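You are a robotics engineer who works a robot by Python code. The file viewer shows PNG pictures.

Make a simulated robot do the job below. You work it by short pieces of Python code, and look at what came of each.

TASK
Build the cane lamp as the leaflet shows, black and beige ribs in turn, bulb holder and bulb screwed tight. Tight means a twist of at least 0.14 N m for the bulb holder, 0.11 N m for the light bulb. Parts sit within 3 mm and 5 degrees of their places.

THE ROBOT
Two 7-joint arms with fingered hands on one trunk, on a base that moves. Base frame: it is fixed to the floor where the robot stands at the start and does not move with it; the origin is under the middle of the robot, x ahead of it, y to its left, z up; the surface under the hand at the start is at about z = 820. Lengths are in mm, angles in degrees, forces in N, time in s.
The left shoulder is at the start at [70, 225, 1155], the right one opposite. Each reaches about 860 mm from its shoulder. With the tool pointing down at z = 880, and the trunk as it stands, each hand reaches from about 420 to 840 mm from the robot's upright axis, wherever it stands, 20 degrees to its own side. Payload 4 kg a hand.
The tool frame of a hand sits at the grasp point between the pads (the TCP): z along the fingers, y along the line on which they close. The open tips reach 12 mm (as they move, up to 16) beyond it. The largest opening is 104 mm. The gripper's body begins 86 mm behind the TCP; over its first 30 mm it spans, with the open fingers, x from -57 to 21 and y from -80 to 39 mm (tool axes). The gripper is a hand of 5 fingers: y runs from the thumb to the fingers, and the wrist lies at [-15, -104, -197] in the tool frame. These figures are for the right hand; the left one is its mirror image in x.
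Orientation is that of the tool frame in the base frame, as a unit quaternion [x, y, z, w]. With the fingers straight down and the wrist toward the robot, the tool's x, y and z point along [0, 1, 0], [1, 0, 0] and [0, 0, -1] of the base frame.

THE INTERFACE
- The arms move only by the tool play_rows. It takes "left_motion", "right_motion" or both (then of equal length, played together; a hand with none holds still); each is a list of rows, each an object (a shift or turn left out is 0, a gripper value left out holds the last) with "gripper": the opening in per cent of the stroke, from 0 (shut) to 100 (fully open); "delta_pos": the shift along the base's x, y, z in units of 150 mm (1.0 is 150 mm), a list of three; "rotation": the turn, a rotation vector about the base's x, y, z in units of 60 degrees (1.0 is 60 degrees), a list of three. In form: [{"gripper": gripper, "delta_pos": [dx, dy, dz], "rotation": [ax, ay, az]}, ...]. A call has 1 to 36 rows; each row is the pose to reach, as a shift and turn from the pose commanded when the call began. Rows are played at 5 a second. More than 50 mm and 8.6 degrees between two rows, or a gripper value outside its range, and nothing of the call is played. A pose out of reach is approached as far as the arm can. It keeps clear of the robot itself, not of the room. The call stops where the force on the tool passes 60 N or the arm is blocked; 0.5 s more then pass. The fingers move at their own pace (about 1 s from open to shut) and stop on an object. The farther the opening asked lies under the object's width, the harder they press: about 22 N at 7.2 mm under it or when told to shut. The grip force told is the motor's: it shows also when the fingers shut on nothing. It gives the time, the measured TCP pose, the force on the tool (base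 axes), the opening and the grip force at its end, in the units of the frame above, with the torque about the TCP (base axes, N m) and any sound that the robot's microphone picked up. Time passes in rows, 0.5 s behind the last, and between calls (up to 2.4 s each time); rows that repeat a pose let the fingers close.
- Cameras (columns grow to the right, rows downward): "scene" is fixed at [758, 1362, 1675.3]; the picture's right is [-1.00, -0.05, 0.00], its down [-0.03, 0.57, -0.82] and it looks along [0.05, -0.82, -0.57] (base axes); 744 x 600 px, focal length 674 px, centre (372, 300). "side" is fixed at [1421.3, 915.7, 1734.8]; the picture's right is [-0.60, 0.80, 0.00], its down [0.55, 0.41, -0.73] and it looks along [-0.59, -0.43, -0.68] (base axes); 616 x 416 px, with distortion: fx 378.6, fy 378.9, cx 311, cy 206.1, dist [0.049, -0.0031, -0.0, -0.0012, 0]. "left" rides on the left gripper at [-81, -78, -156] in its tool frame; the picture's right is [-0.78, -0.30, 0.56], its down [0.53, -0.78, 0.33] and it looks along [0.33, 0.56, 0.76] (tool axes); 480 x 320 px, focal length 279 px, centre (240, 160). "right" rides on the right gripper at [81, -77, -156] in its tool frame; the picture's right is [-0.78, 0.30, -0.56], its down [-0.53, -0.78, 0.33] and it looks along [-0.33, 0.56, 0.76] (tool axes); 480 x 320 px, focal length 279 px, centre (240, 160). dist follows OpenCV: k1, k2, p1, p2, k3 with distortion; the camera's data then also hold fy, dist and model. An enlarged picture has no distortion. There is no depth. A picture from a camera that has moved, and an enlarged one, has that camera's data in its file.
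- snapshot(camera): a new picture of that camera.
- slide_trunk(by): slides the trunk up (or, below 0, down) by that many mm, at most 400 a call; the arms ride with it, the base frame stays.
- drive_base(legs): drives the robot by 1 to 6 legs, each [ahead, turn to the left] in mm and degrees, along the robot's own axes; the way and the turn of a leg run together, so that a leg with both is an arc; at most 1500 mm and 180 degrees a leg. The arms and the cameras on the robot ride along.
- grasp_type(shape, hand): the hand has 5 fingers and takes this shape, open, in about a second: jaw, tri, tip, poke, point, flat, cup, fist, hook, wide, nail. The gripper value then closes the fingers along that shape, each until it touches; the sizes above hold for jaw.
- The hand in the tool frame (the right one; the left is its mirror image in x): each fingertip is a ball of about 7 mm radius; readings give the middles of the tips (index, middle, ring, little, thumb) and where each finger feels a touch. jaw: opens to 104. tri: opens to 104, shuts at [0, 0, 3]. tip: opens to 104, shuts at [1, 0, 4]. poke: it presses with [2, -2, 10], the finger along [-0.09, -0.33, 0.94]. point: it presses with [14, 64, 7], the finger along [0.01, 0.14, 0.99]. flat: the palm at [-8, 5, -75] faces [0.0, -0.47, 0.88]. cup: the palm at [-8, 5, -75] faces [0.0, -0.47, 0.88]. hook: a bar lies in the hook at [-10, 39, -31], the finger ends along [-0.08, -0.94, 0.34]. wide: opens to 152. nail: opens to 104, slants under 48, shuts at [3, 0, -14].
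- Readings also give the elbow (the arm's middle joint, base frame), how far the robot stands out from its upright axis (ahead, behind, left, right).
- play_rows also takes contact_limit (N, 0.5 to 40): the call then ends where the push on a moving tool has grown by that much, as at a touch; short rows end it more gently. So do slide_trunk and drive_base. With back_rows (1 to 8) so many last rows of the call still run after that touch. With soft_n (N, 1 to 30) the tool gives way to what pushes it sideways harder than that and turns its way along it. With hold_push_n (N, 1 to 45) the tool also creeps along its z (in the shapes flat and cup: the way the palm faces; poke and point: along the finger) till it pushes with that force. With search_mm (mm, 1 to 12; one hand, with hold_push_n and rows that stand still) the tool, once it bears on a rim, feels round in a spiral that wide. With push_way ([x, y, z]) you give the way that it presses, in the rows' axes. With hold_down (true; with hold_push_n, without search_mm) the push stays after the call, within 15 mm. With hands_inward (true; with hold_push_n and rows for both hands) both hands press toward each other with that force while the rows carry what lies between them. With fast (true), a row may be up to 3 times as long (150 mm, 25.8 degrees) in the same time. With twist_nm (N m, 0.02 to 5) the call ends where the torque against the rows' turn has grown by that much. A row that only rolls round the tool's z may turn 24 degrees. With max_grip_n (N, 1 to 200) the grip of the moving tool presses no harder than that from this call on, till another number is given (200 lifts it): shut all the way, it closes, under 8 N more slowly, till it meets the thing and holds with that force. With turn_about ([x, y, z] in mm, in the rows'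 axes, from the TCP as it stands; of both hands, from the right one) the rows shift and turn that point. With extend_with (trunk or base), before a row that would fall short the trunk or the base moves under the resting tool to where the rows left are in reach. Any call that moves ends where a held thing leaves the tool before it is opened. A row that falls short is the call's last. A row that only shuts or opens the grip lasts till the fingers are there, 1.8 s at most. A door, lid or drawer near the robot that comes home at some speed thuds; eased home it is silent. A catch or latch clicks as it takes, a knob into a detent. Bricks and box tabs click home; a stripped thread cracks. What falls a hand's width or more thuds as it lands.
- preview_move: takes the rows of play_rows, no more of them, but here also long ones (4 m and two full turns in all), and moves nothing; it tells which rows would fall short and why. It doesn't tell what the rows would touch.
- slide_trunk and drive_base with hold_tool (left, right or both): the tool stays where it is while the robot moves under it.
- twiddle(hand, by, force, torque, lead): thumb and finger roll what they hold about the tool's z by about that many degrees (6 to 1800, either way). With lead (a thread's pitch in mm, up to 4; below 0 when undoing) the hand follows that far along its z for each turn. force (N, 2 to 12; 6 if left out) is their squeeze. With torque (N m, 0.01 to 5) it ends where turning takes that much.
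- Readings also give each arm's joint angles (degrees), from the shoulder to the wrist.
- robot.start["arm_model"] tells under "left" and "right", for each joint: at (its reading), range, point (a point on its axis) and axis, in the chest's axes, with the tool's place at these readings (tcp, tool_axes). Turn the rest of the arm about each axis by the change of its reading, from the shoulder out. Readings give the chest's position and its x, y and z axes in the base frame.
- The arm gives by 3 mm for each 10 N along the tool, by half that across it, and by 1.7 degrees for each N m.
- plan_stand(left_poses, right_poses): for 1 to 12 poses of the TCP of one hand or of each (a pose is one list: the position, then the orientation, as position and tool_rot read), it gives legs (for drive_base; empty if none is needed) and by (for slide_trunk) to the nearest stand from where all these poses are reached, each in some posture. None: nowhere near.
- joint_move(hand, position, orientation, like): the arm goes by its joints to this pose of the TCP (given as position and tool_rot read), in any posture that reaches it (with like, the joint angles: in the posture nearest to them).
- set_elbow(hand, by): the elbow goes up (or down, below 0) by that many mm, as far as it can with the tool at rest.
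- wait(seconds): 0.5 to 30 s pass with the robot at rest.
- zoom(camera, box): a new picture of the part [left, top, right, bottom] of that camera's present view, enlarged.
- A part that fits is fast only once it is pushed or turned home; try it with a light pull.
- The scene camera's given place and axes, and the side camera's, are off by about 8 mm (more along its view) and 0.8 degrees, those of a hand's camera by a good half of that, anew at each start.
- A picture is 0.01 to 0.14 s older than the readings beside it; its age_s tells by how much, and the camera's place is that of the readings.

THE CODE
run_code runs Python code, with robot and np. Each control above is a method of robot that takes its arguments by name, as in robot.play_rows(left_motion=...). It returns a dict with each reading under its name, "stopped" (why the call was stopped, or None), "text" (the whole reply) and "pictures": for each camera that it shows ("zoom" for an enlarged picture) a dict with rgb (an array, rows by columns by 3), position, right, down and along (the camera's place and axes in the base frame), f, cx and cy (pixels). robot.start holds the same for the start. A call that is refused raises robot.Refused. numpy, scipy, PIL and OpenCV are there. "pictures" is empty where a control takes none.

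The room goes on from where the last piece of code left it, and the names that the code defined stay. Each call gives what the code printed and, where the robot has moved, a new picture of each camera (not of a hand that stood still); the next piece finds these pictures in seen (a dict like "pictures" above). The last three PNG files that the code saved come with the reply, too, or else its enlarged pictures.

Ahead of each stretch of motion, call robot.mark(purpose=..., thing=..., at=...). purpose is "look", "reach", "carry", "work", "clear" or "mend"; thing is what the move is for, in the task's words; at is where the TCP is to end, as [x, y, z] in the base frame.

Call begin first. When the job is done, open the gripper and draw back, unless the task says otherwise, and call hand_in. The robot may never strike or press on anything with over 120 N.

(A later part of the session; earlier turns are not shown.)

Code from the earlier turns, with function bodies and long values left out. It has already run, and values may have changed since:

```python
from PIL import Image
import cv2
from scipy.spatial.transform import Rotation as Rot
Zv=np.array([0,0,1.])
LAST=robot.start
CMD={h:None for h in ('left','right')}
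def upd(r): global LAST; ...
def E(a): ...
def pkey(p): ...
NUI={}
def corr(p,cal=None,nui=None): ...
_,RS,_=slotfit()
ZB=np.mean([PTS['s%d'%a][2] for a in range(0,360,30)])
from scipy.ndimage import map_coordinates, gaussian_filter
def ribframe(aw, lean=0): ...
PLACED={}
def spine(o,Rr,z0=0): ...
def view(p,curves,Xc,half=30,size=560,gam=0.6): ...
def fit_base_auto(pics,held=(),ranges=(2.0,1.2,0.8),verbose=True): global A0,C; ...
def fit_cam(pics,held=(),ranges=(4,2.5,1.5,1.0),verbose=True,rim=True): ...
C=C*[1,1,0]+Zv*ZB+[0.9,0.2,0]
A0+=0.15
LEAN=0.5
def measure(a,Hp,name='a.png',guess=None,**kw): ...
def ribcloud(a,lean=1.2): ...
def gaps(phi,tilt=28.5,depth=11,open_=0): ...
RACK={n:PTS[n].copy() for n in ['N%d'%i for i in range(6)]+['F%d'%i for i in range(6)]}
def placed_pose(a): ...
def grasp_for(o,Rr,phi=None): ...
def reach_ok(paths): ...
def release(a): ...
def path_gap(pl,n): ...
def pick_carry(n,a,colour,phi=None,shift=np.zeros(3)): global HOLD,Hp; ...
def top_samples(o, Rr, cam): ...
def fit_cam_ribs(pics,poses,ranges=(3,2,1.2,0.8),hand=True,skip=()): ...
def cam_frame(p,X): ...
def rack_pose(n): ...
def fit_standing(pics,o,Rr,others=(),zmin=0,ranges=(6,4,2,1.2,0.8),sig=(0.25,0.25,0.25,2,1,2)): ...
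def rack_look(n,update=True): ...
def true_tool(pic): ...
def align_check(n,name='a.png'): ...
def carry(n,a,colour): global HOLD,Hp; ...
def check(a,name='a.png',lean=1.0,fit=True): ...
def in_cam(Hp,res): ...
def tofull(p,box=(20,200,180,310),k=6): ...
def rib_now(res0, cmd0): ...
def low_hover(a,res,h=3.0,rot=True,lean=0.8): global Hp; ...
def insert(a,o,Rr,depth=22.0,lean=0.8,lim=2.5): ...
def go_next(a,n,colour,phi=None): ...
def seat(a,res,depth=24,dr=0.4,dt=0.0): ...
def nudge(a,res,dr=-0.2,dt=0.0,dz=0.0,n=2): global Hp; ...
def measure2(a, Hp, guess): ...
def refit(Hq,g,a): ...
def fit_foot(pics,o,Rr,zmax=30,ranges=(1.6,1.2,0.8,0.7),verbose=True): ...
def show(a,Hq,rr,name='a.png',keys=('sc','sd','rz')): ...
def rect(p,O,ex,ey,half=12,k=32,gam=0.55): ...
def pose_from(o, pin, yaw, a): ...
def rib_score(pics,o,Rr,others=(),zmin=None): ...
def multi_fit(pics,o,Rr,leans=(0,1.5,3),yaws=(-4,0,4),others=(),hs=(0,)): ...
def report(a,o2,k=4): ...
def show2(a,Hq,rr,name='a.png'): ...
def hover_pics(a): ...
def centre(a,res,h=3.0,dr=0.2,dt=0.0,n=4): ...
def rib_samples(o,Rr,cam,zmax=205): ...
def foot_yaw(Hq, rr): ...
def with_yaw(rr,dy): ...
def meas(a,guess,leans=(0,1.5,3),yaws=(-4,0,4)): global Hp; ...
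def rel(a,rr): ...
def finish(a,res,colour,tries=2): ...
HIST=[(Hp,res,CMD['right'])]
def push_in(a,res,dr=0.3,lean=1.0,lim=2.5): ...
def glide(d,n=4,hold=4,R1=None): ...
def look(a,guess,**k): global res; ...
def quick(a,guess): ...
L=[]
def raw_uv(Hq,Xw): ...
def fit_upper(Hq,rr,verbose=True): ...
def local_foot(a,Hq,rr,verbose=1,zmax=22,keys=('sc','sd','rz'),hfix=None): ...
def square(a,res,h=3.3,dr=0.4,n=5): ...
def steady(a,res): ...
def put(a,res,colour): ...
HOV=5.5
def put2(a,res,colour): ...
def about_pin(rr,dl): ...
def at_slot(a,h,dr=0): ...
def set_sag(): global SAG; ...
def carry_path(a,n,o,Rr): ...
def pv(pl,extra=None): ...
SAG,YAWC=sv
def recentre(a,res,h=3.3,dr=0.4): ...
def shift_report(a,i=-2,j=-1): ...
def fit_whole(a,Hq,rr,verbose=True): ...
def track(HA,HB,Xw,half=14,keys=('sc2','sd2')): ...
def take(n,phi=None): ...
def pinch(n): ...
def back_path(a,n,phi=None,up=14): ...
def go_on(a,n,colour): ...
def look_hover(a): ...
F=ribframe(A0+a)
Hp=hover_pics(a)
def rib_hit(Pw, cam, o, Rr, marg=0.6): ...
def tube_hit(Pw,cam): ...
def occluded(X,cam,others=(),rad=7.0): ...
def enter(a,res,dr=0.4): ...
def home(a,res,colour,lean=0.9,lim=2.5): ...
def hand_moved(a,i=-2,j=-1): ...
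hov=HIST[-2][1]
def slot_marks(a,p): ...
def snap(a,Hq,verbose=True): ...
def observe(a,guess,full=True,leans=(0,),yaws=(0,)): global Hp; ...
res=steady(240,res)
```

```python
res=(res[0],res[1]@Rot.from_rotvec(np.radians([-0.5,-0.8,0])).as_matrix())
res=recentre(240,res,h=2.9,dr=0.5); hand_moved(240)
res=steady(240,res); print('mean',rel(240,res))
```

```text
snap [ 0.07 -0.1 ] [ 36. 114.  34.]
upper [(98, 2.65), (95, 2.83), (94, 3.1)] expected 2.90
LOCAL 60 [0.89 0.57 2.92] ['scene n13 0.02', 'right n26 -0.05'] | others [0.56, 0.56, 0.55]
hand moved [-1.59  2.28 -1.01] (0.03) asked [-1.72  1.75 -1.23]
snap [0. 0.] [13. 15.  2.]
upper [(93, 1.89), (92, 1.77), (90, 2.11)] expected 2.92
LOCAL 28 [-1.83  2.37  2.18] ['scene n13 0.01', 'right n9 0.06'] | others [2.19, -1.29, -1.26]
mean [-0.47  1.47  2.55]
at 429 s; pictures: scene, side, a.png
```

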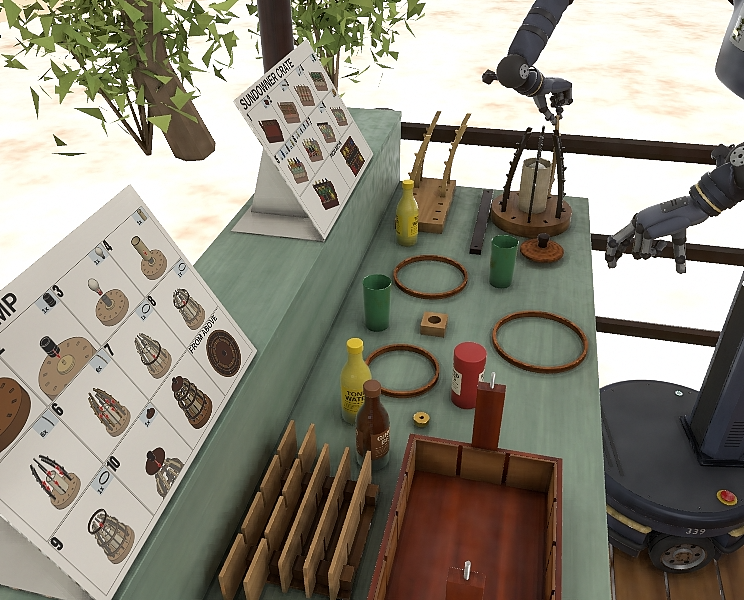

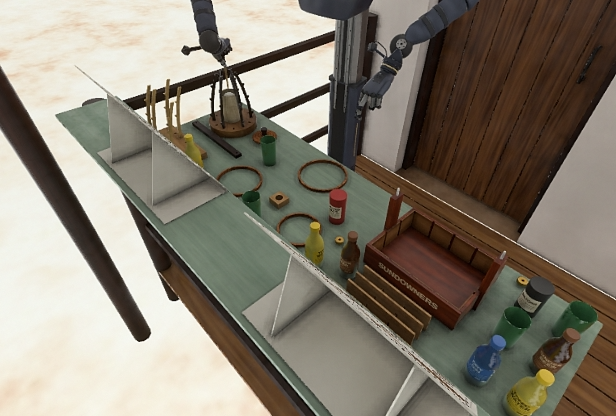

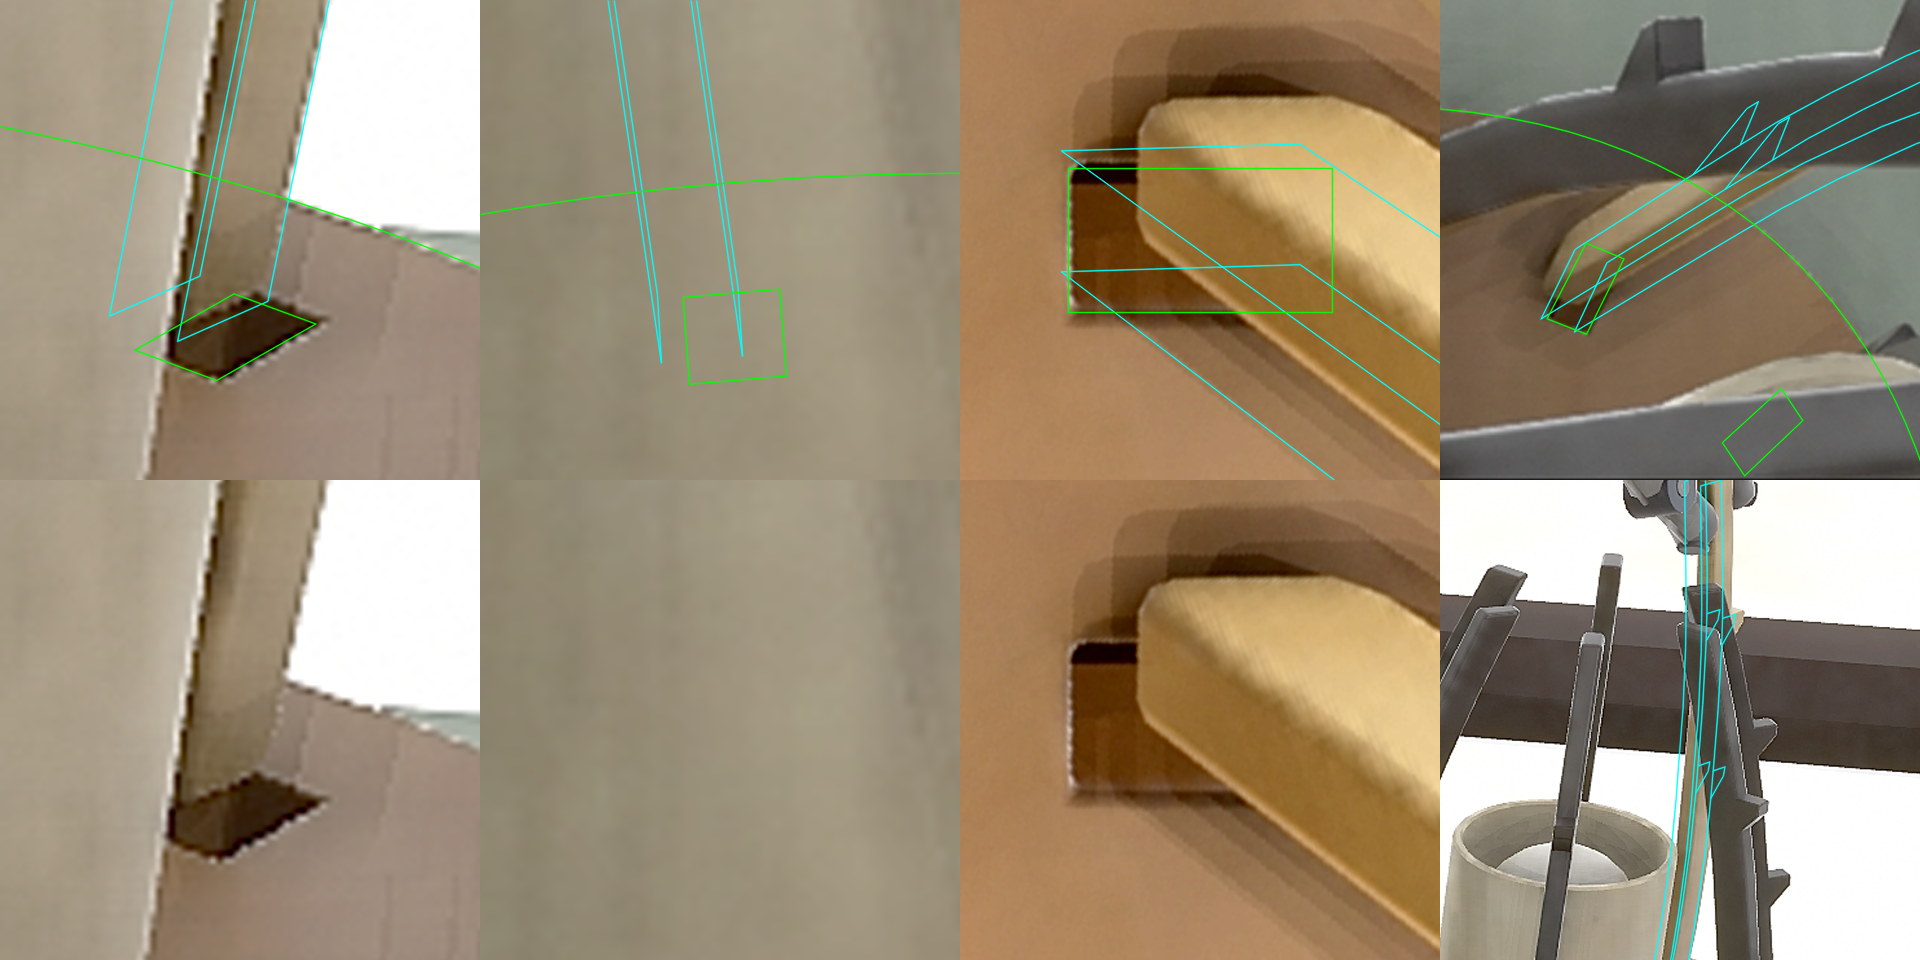

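```python
import inspect
print(RACK, PLACED, LEAN, YAWC, SAG, HOV)
print(rel(240,res), [rel(240,h[1]) for h in HIST])
```

```text
{'N3': array([ 613.61, -310.78, 1053.67]), 'N5': array([ 598.07, -396.73, 1053.7 ]), 'F1': array([ 707.81, -238.  , 1053.66]), 'F4': array([ 684.47, -367.35, 1053.63]), 'F5': array([ 676.68, -410.56, 1053.64])} {330: 'black', 30: 'black', 90: 'black', 150: 'black', 210: 'black', 270: 'black'} 0.5 -2.5 0.9374999999999998 5.5
[-0.47  1.47  2.55] [array([2.09, 1.1 , 2.07]), array([-2.8 ,  1.44,  3.88]), array([ 2.13, -1.6 ,  4.22]), array([ 2.3 , -1.91,  4.04]), array([0.89, 0.57, 2.92]), array([-1.83,  2.37,  2.18])]
at 429 s; pictures: none, as the robot has not moved
```

```python
F=ribframe(A0+240); X=C+E(A0+240)*RS
print(np.degrees(Rot.from_matrix(F.T@res[1]).as_rotvec()))
upd(robot.wait(seconds=3.0))
g=(X+F@np.array([1.0,2.7,2.9]),res[1])
r1=observe(240,g,full=False); print(rel(240,r1))
```

```text
[ 0.04  4.75 -0.  ]
snap [0. 0.] [21. 17. 13.]
upper [(98, 1.31), (98, 1.99), (96, 2.08)] expected 2.90
LOCAL 62 [-2.22  2.97  1.62] ['scene n12 0.08', 'right n26 -0.01'] | others [3.0, 2.98, 3.1]
[-2.22  2.97  1.62]
at 432 s; pictures: scene, side, a.png
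```

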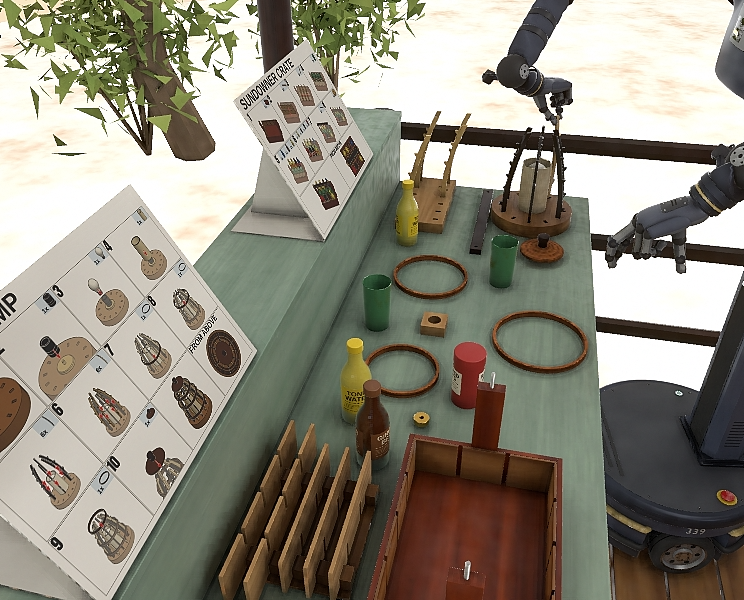

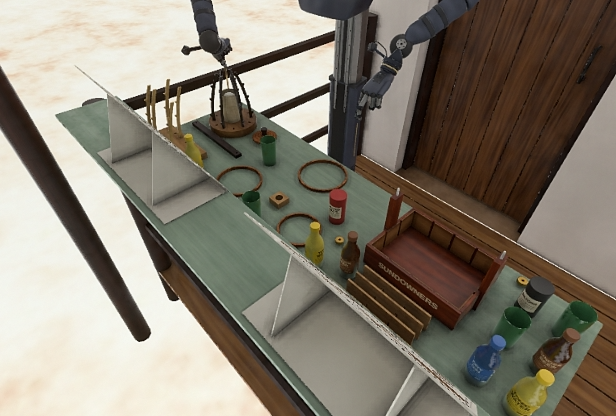

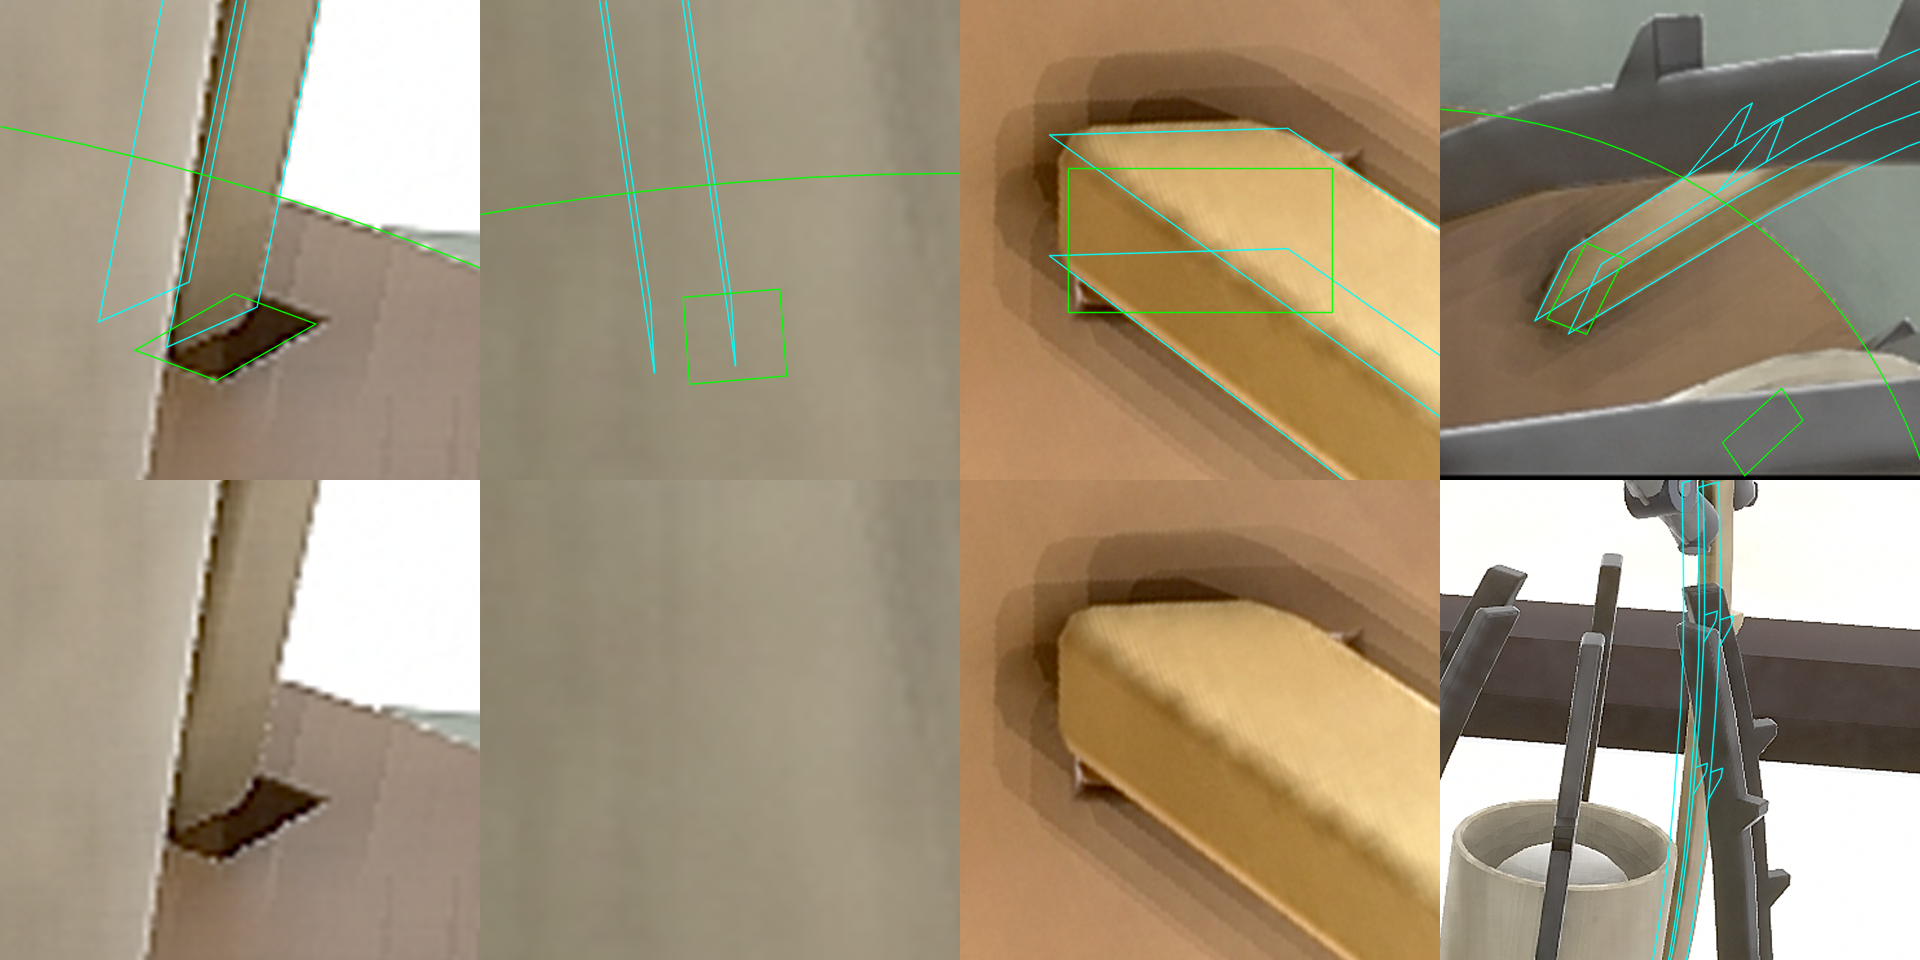

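```python
print(LAST['text'][:1500])
ims=[]
for Hq,rr,cm in HIST[-5:]:
    im=rect(Hq['rz'],X,E(A0+240),E(A0+240+90),half=12,k=15); im=np.clip((im.astype(float)-40)*1.5,0,255).astype(np.uint8)
    ims.append(np.vstack([im,view(Hq['sc'],[],X+Zv*8,14,360),view(Hq['sc2'],[],X+Zv*200-E(A0+240)*30,35,360)]))
    print(F.T@(cm[0]-HIST[-1][2][0]))
Image.fromarray(np.hstack(ims)).save('a.png')
```

```text
time: 432.2
left_position: [349.5, 370.9, 1070.2]
left_tool_rot: [0.767, 0.642, -0.001, 0.005]
left_wrist_force: [0.1, 0.1, -0.5]
left_mean force: [-0.03, 0.02, -0.03]
left_moment: [-0.02, -0.01, 0.0]
left_grip_width: 96.2
left_grasp_force: 0.0
left_shape: tri
left_fingertips: [[-8.1, 52.4, 5.3], [7.6, 54.4, 3.7], [24.8, -6.4, -56.4], [35.7, -7.9, -60.9], [0.6, -55.6, 3.1]]
left_joint angles: [45.2, 98.9, -88.0, 131.1, 22.6, -27.4, 63.2]
left_elbow: [44.9, 555.7, 1454.2]
right_position: [387.8, -296.1, 1080.2]
right_tool_rot: [0.902, -0.373, -0.176, 0.127]
right_wrist_force: [0.4, 0.3, -0.9]
right_mean force: [-0.11, -0.04, -0.07]
right_moment: [-0.02, -0.01, -0.04]
right_grip_width: 7.4
right_grasp_force: 6.1
right_shape: tip
right_fingertips: [[1.1, 9.7, 3.6], [-9.5, -3.2, -59.5], [-24.1, -4.1, -64.9], [-37.3, -5.1, -71.1], [0.1, -11.7, 3.5]]
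right_touch: [[1.7, 6.1, 3.9], -, -, -, [0.1, -6.7, 1.8]]
right_joint angles: [90.2, 29.8, -129.5, 84.7, -68.8, 108.4, 0.0]
right_elbow: [362.5, -375.7, 1419.6]
trunk travel left (down, up): [-926.0, 14.0]
robot x, y, heading: [-0.7, 0.5, -0.3]
stands out: [585.0, 270.0, 621.0, 457.0]
chest position: [-0.5, 0.1, 1429.9]
chest axes: [[1.0, 0.0, -0.0001], [0.0, 1.0, -0.0001], [0.0001, 0.0001, 1.0]]
[ 1.72 -1.75  1.23]
[ 1.72 -1.75  1.23]
[0. 0. 0.]
[0. 0. 0.]
[0. 0. 0.]
at 432 s; pictures: a.png
```

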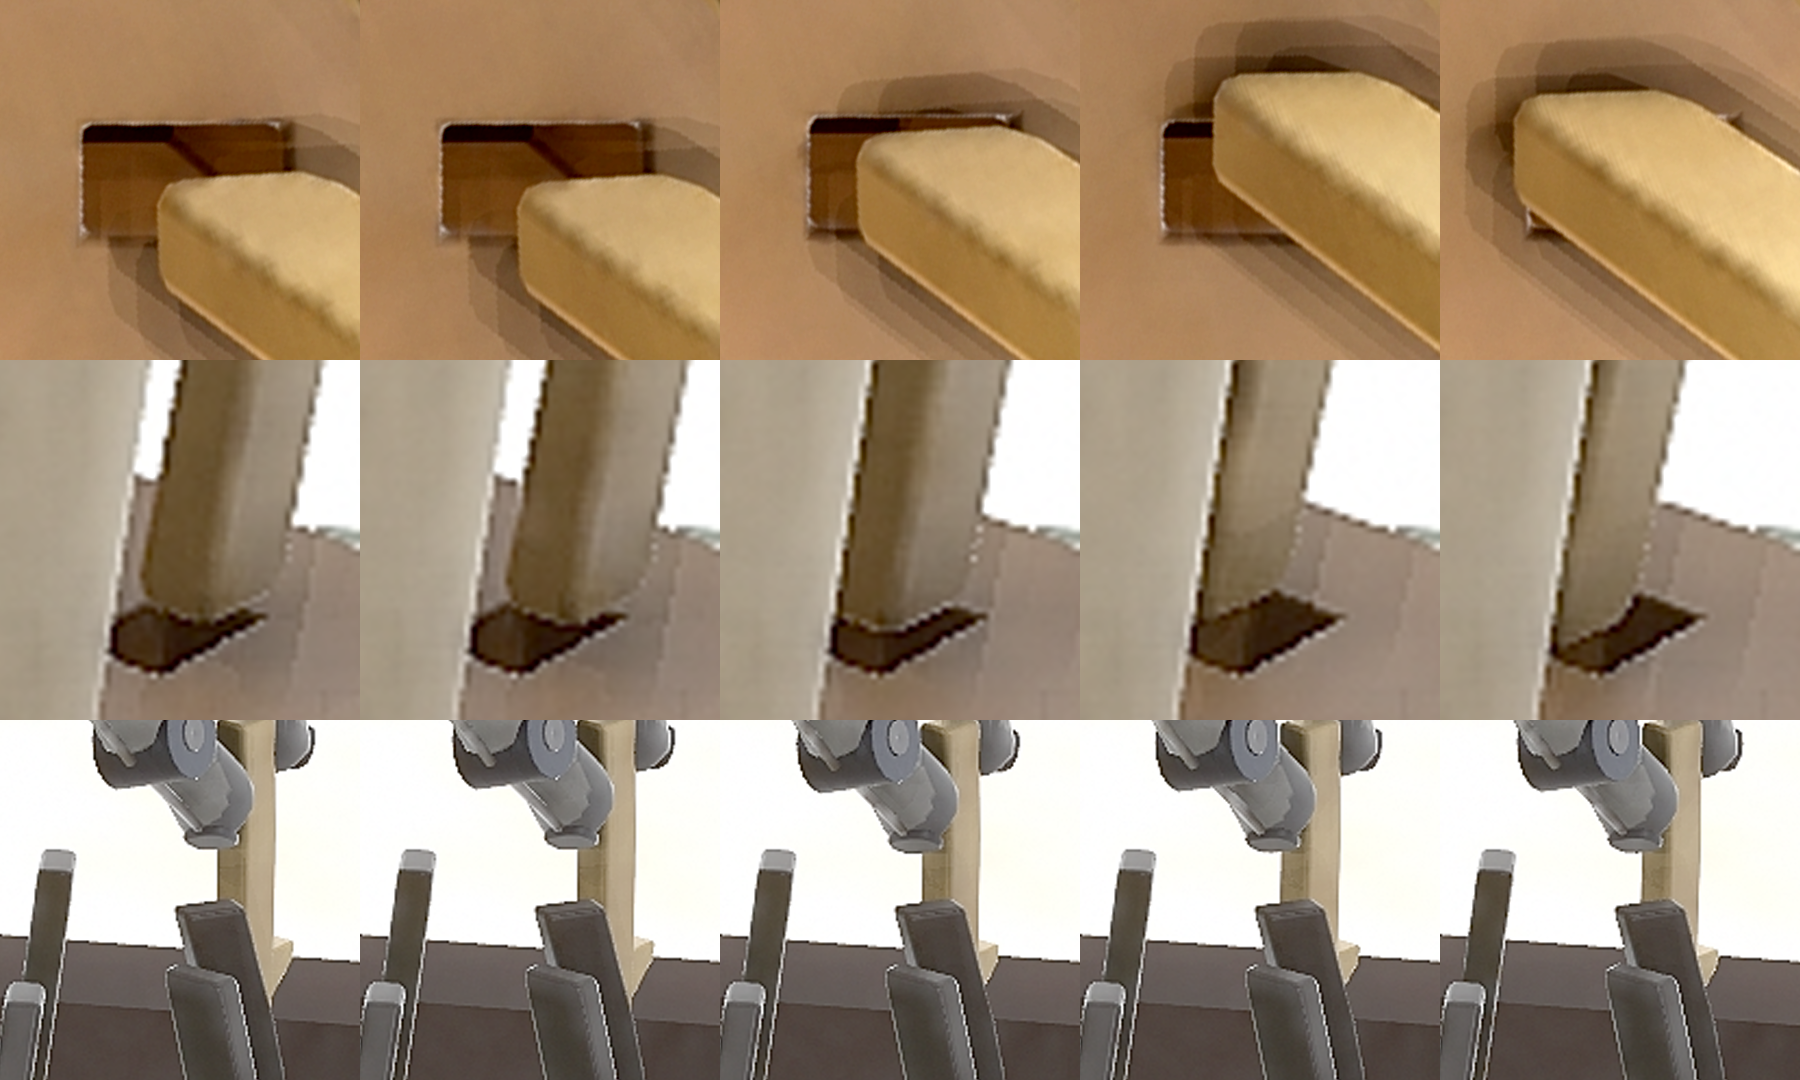

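```python
upd(robot.wait(seconds=0.7)); r2=observe(240,r1,full=False); print(rel(240,r2), LAST['right_touch'], LAST['right_grip_width'])
def strip(a,k=5,name='b.png'):
    X=C+E(A0+a)*RS; ims=[]
    for Hq,rr,cm in HIST[-k:]:
        im=rect(Hq['rz'],X,E(A0+a),E(A0+a+90),half=12,k=15); im=np.clip((im.astype(float)-40)*1.5,0,255).astype(np.uint8)
        ims.append(np.vstack([im,view(Hq['sc'],[],X+Zv*8,14,360),view(Hq['sd'],[],X+Zv*8,14,360)]))
    Image.fromarray(np.hstack(ims)).save(name)
strip(240)
```

```text
snap [0. 0.] [21. 16. 13.]
upper [(96, 2.17), (95, 2.05), (94, 1.96)] expected 1.62
LOCAL 60 [-2.43  3.01  2.23] ['scene n12 0.16', 'right n26 -0.03'] | others [3.01, 3.01, 3.01]
[-2.43  3.01  2.23] [[0.6, 6.0, 3.9], None, None, None, [-0.2, -6.0, 3.3]] 7.4
at 433 s; pictures: scene, side, a.png, b.png
```

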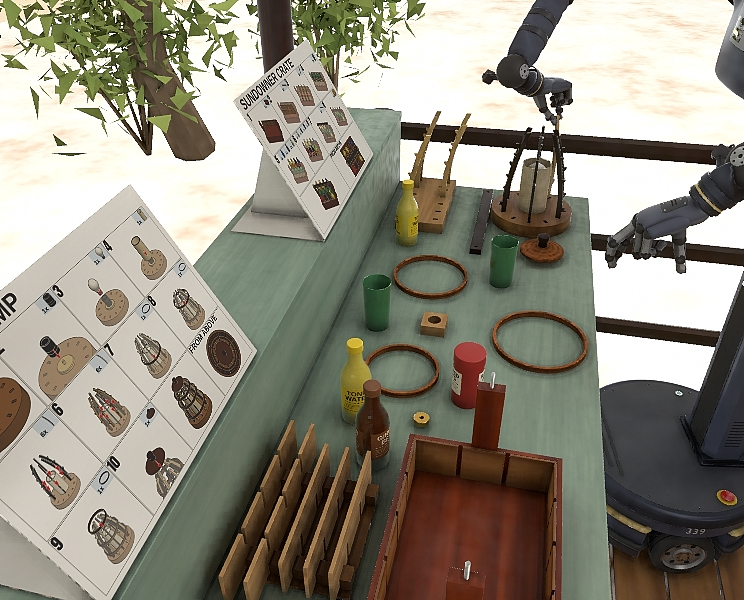

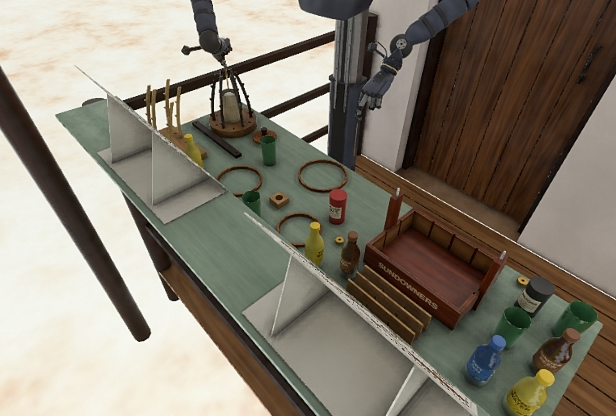

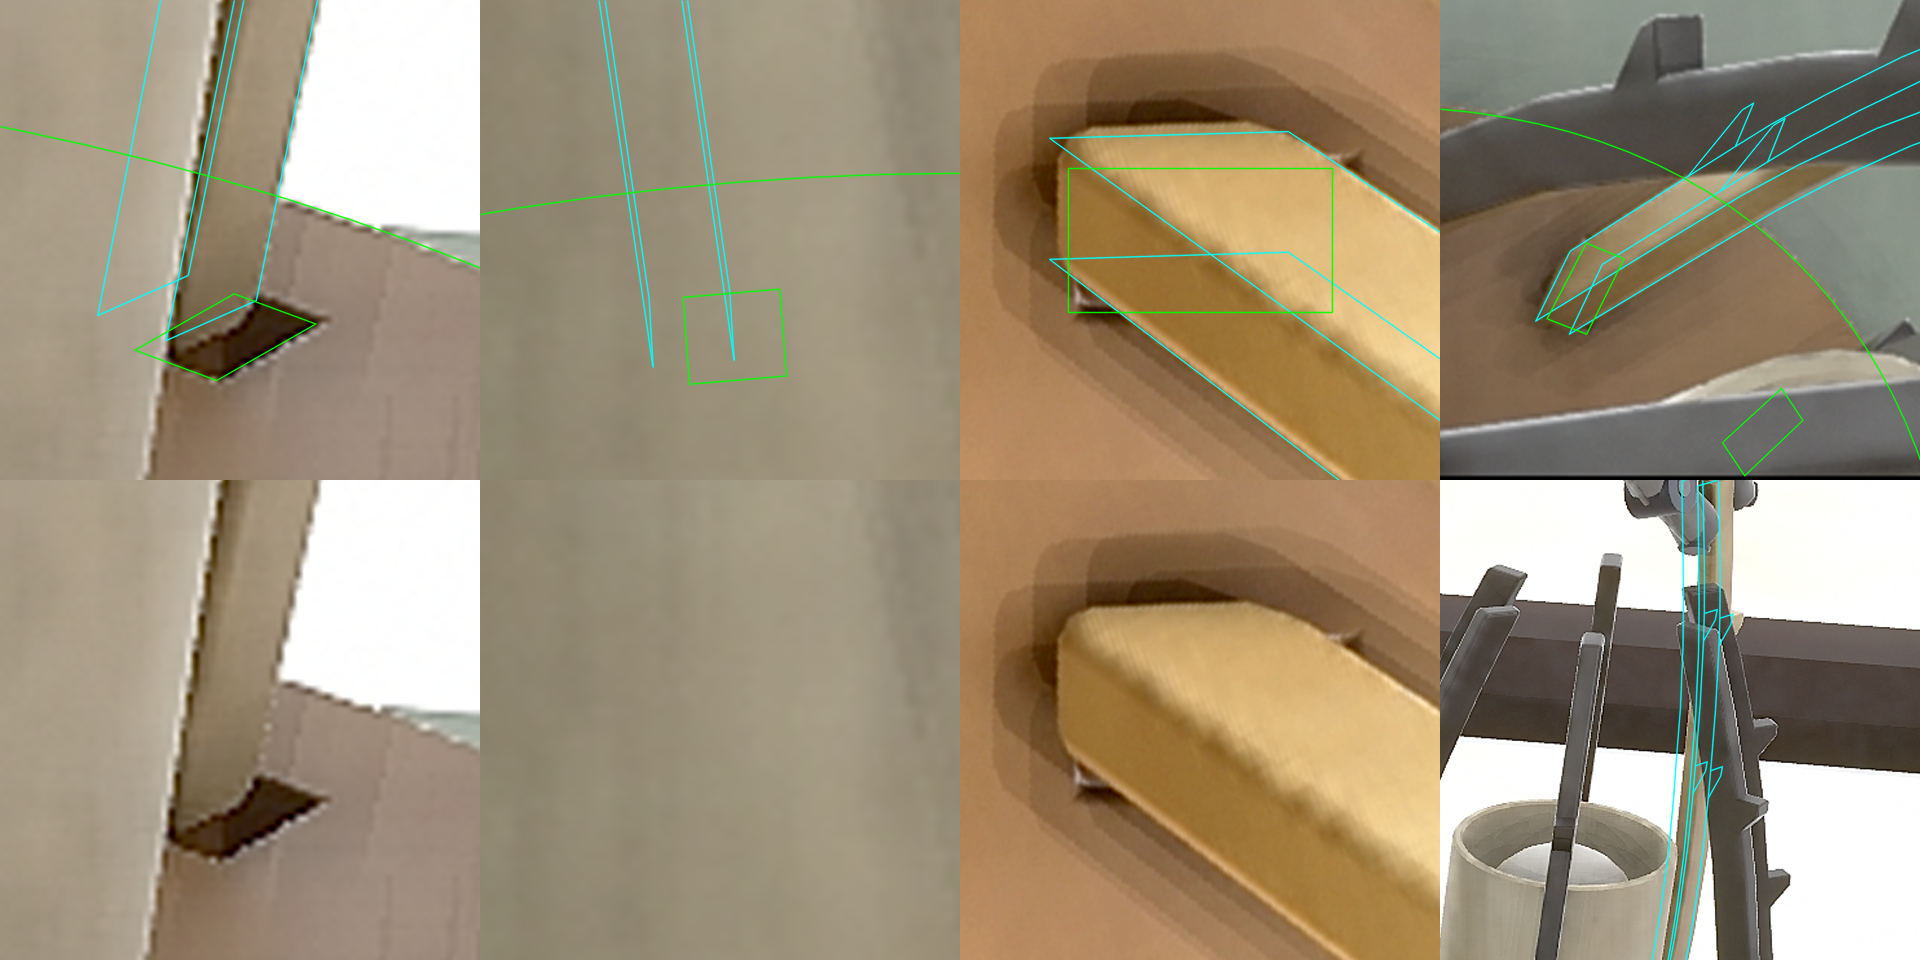

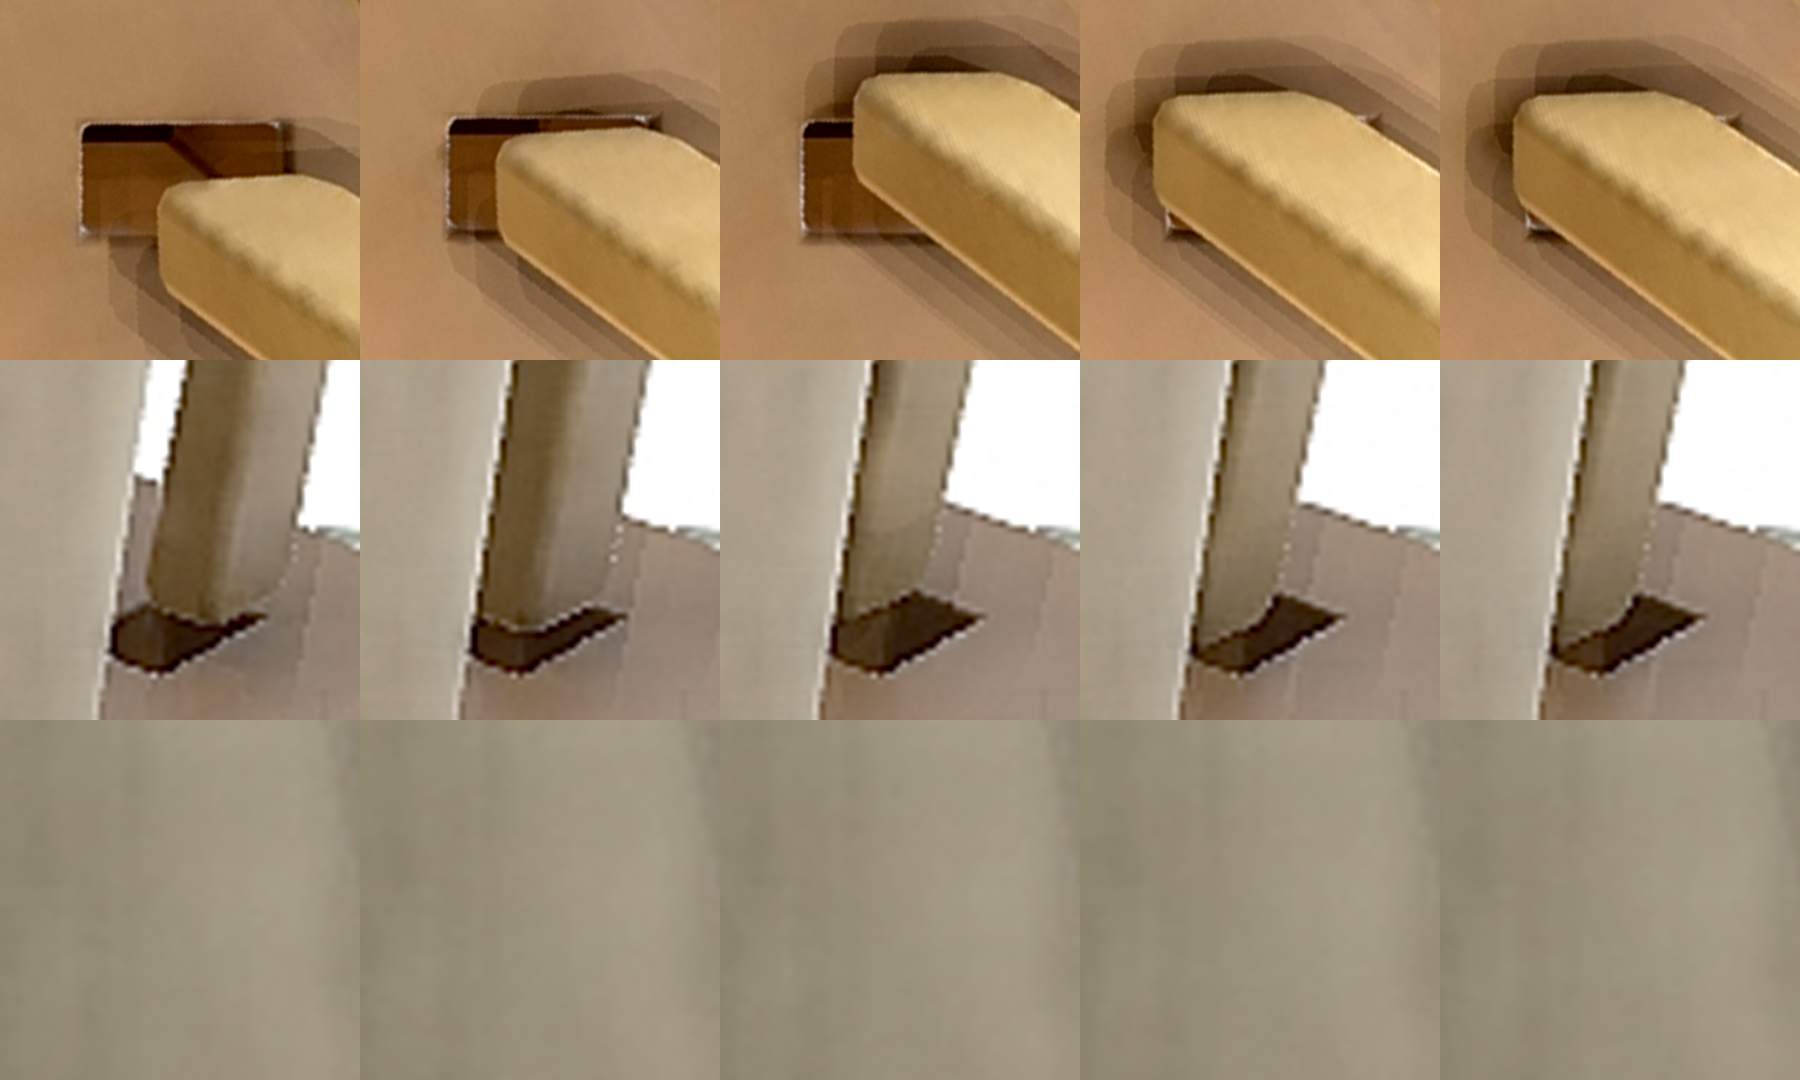

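```python
res=((r1[0]+r2[0])/2,r2[1]); e=rel(240,res); print(e)
robot.mark(purpose='carry',thing='beige rib',at=[float(x) for x in CMD['right'][0]+F@np.array([2.7,-3,-20.5])])
cmd0=CMD['right']; glide(F@np.array([0.5-e[0],-e[1],3.4-e[2]]),n=7,hold=5)
res=observe(240,rib_now(res,cmd0),full=False); print(rel(240,res))
upd(robot.wait(seconds=0.6)); r2=observe(240,res,full=False); print(rel(240,r2)); strip(240,4)
```

```text
[-2.33  2.99  1.93]
snap [-0.02 -0.01] [ 75. 112.  29.]
upper [(71, 8.0), (68, 4.23), (65, 6.64)] expected 3.40
LOCAL 38 [-2.61  1.53  3.47] ['scene n13 -0.27', 'right n13 0.00'] | others [1.62, 1.63, 2.27]
[-2.61  1.53  3.47]
snap [0.47 1.18] [ 67. 103.  25.]
upper [(48, 3.86), (44, 2.34), (17, 5.26)] expected 3.47
LOCAL 49 [-5.6   1.24  3.43] ['scene n13 -0.02', 'right n21 0.05'] | others [-1.78, 1.82, -1.7]
[-5.6   1.24  3.43]
at 436 s; pictures: scene, right, side, a.png, b.png
```

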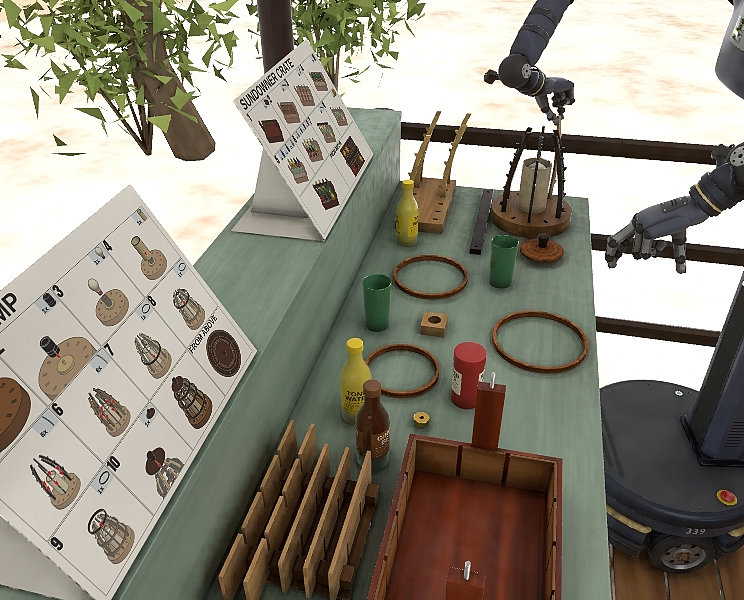

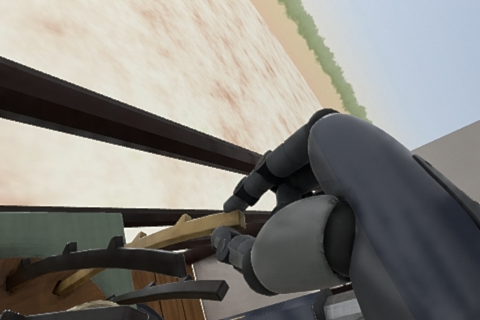

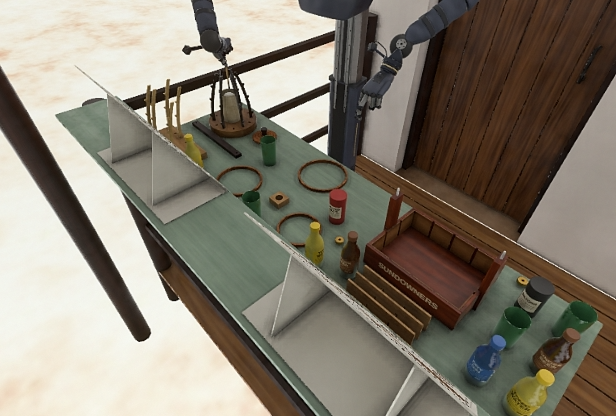

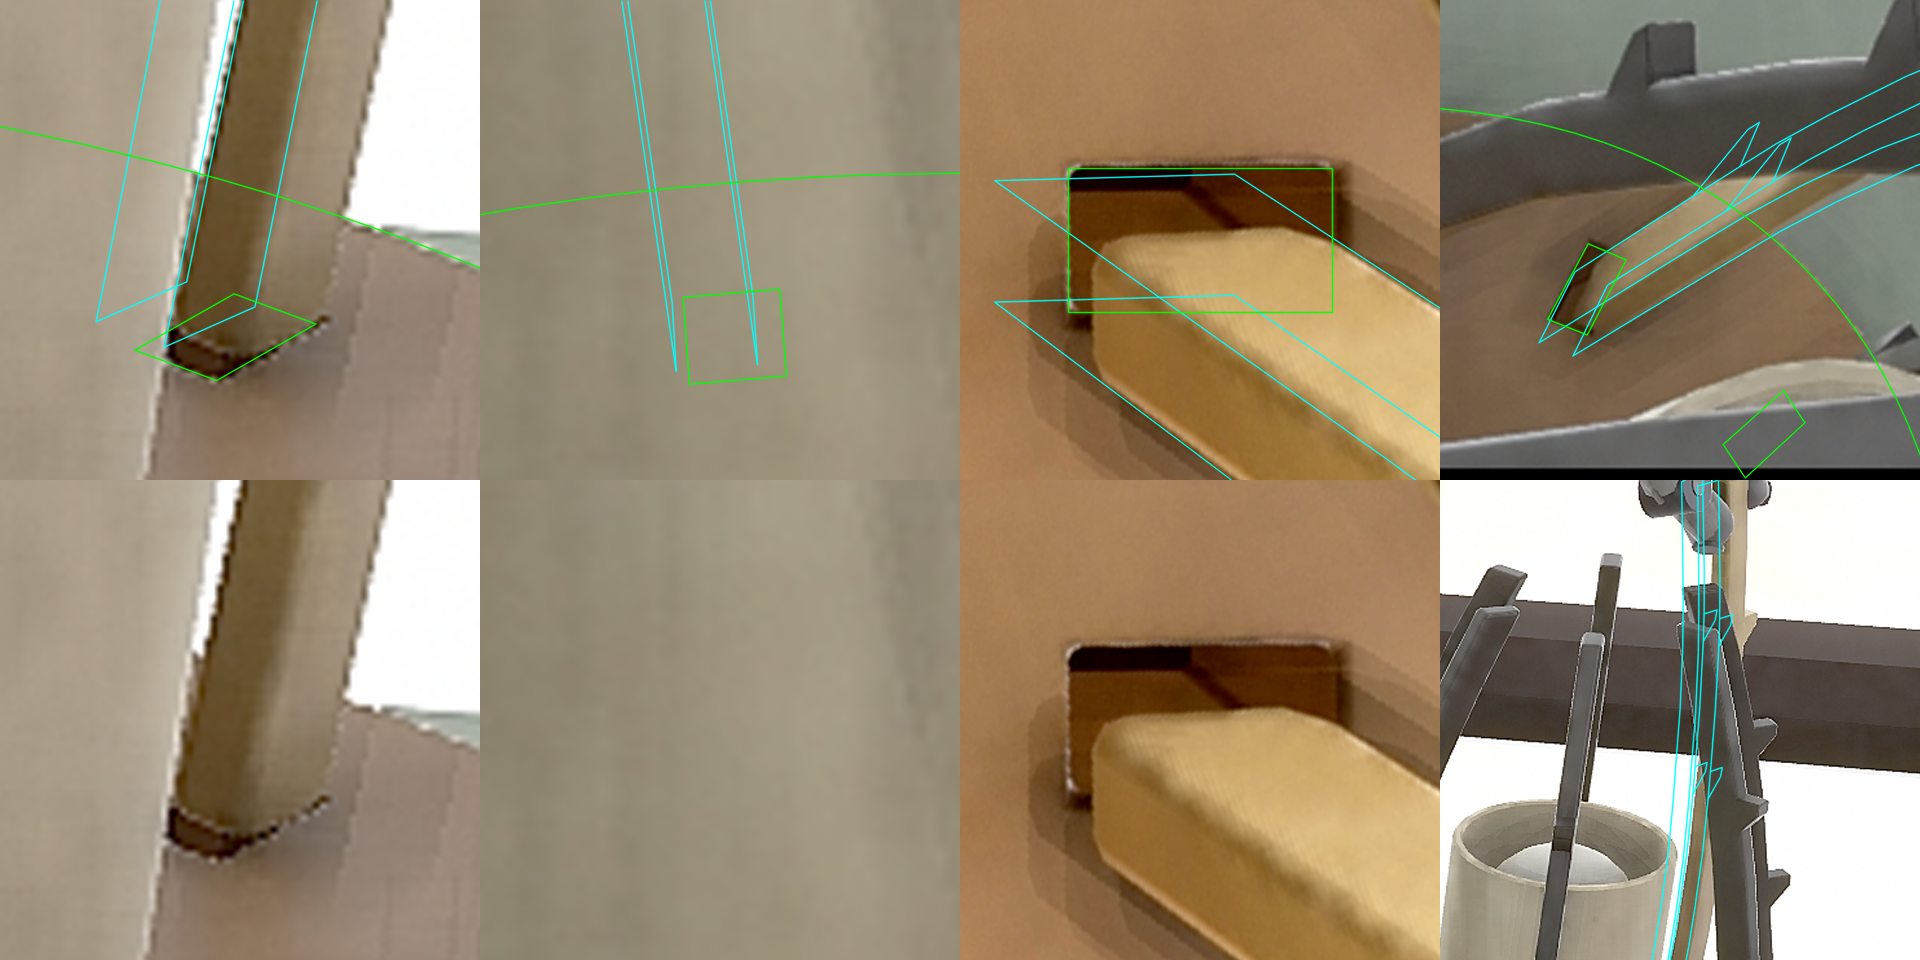

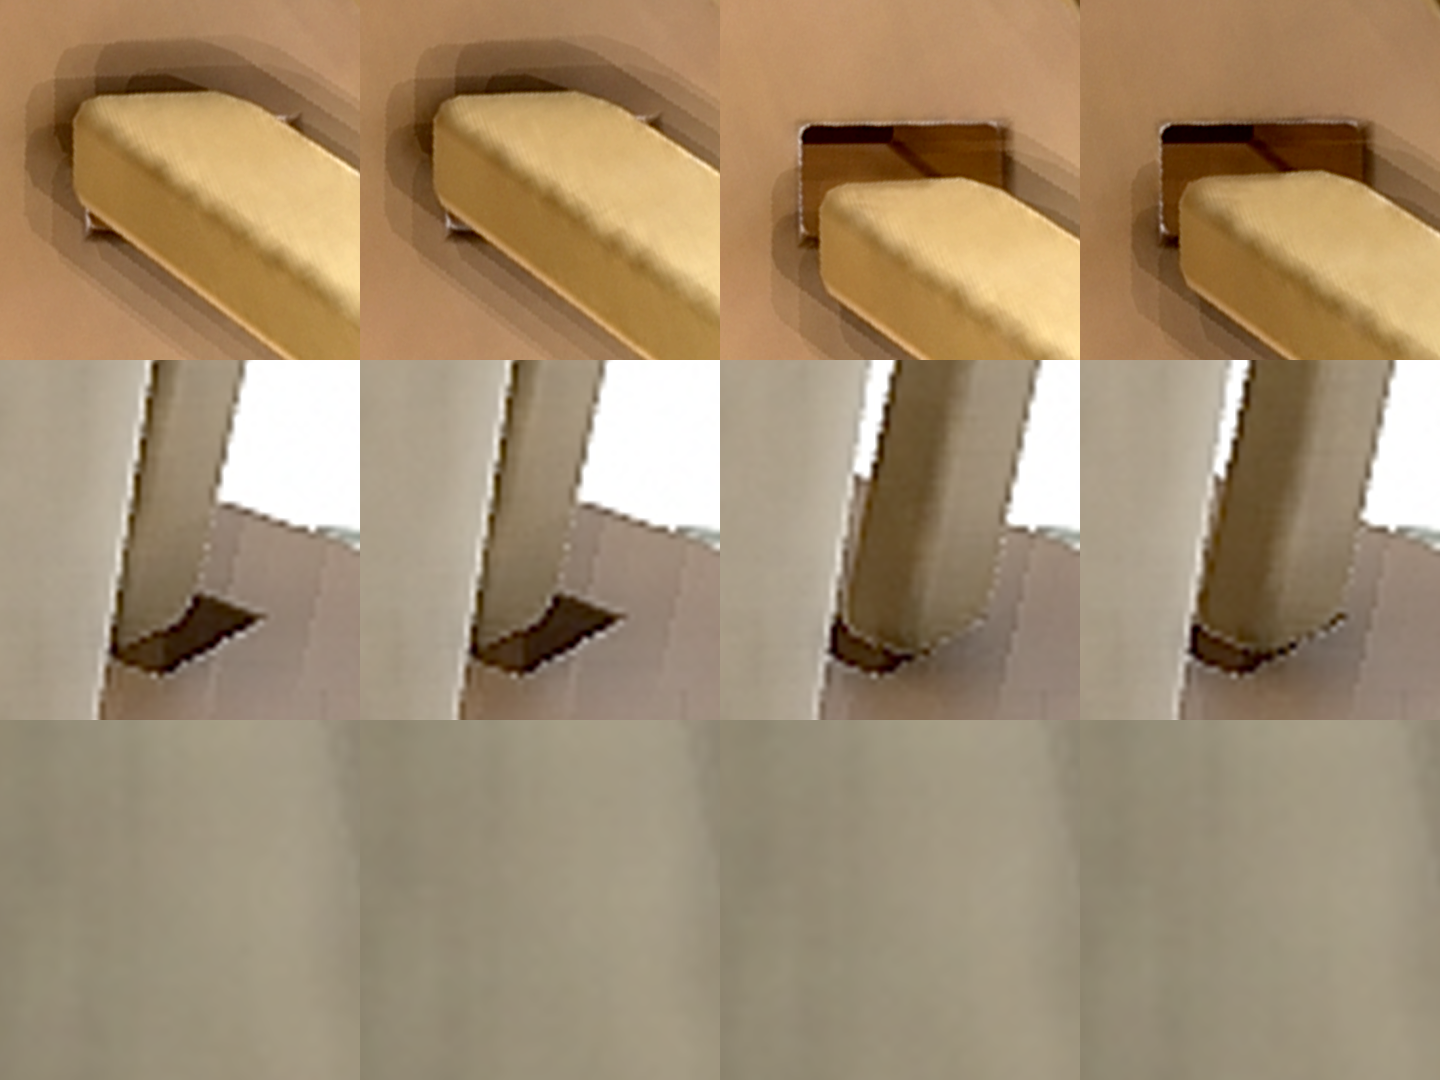

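```python
from scipy import ndimage as ndi
def foot_seg(a,Hq,h,dbg=None):
    X=C+E(A0+a)*RS+Zv*h; k=20; half=14
    im=rect(Hq['rz'],X,E(A0+a),E(A0+a+90),half=half,k=k).astype(np.float32); im=cv2.GaussianBlur(im,(0,0),2.0)
    R_,G_,B_=im[...,0]+1,im[...,1],im[...,2]
    f1=(G_-B_)/R_; f2=G_/R_
    if dbg is not None: dbg.append((im,f1,f2))
    return im,f1,f2
dbg=[]
for Hq,rr,cm in HIST: foot_seg(240,Hq,3.0,dbg)
rows=[np.hstack([d[0] for d in dbg[-4:]]).astype(np.uint8)]
rows.append(np.hstack([np.repeat(np.clip((d[1]-0.1)*255/0.3,0,255)[...,None],3,2) for d in dbg[-4:]]).astype(np.uint8))
rows.append(np.hstack([np.repeat(np.clip((d[2]-0.6)*255/0.3,0,255)[...,None],3,2) for d in dbg[-4:]]).astype(np.uint8))
Image.fromarray(np.vstack(rows)).resize((1680,1260)).save('a.png')
cp=corr(HIST[-1][0]['rz'])['position']; print(F.T@(cp-X))
```

```text
[-127.09  104.64  320.54]
at 436 s; pictures: a.png
```

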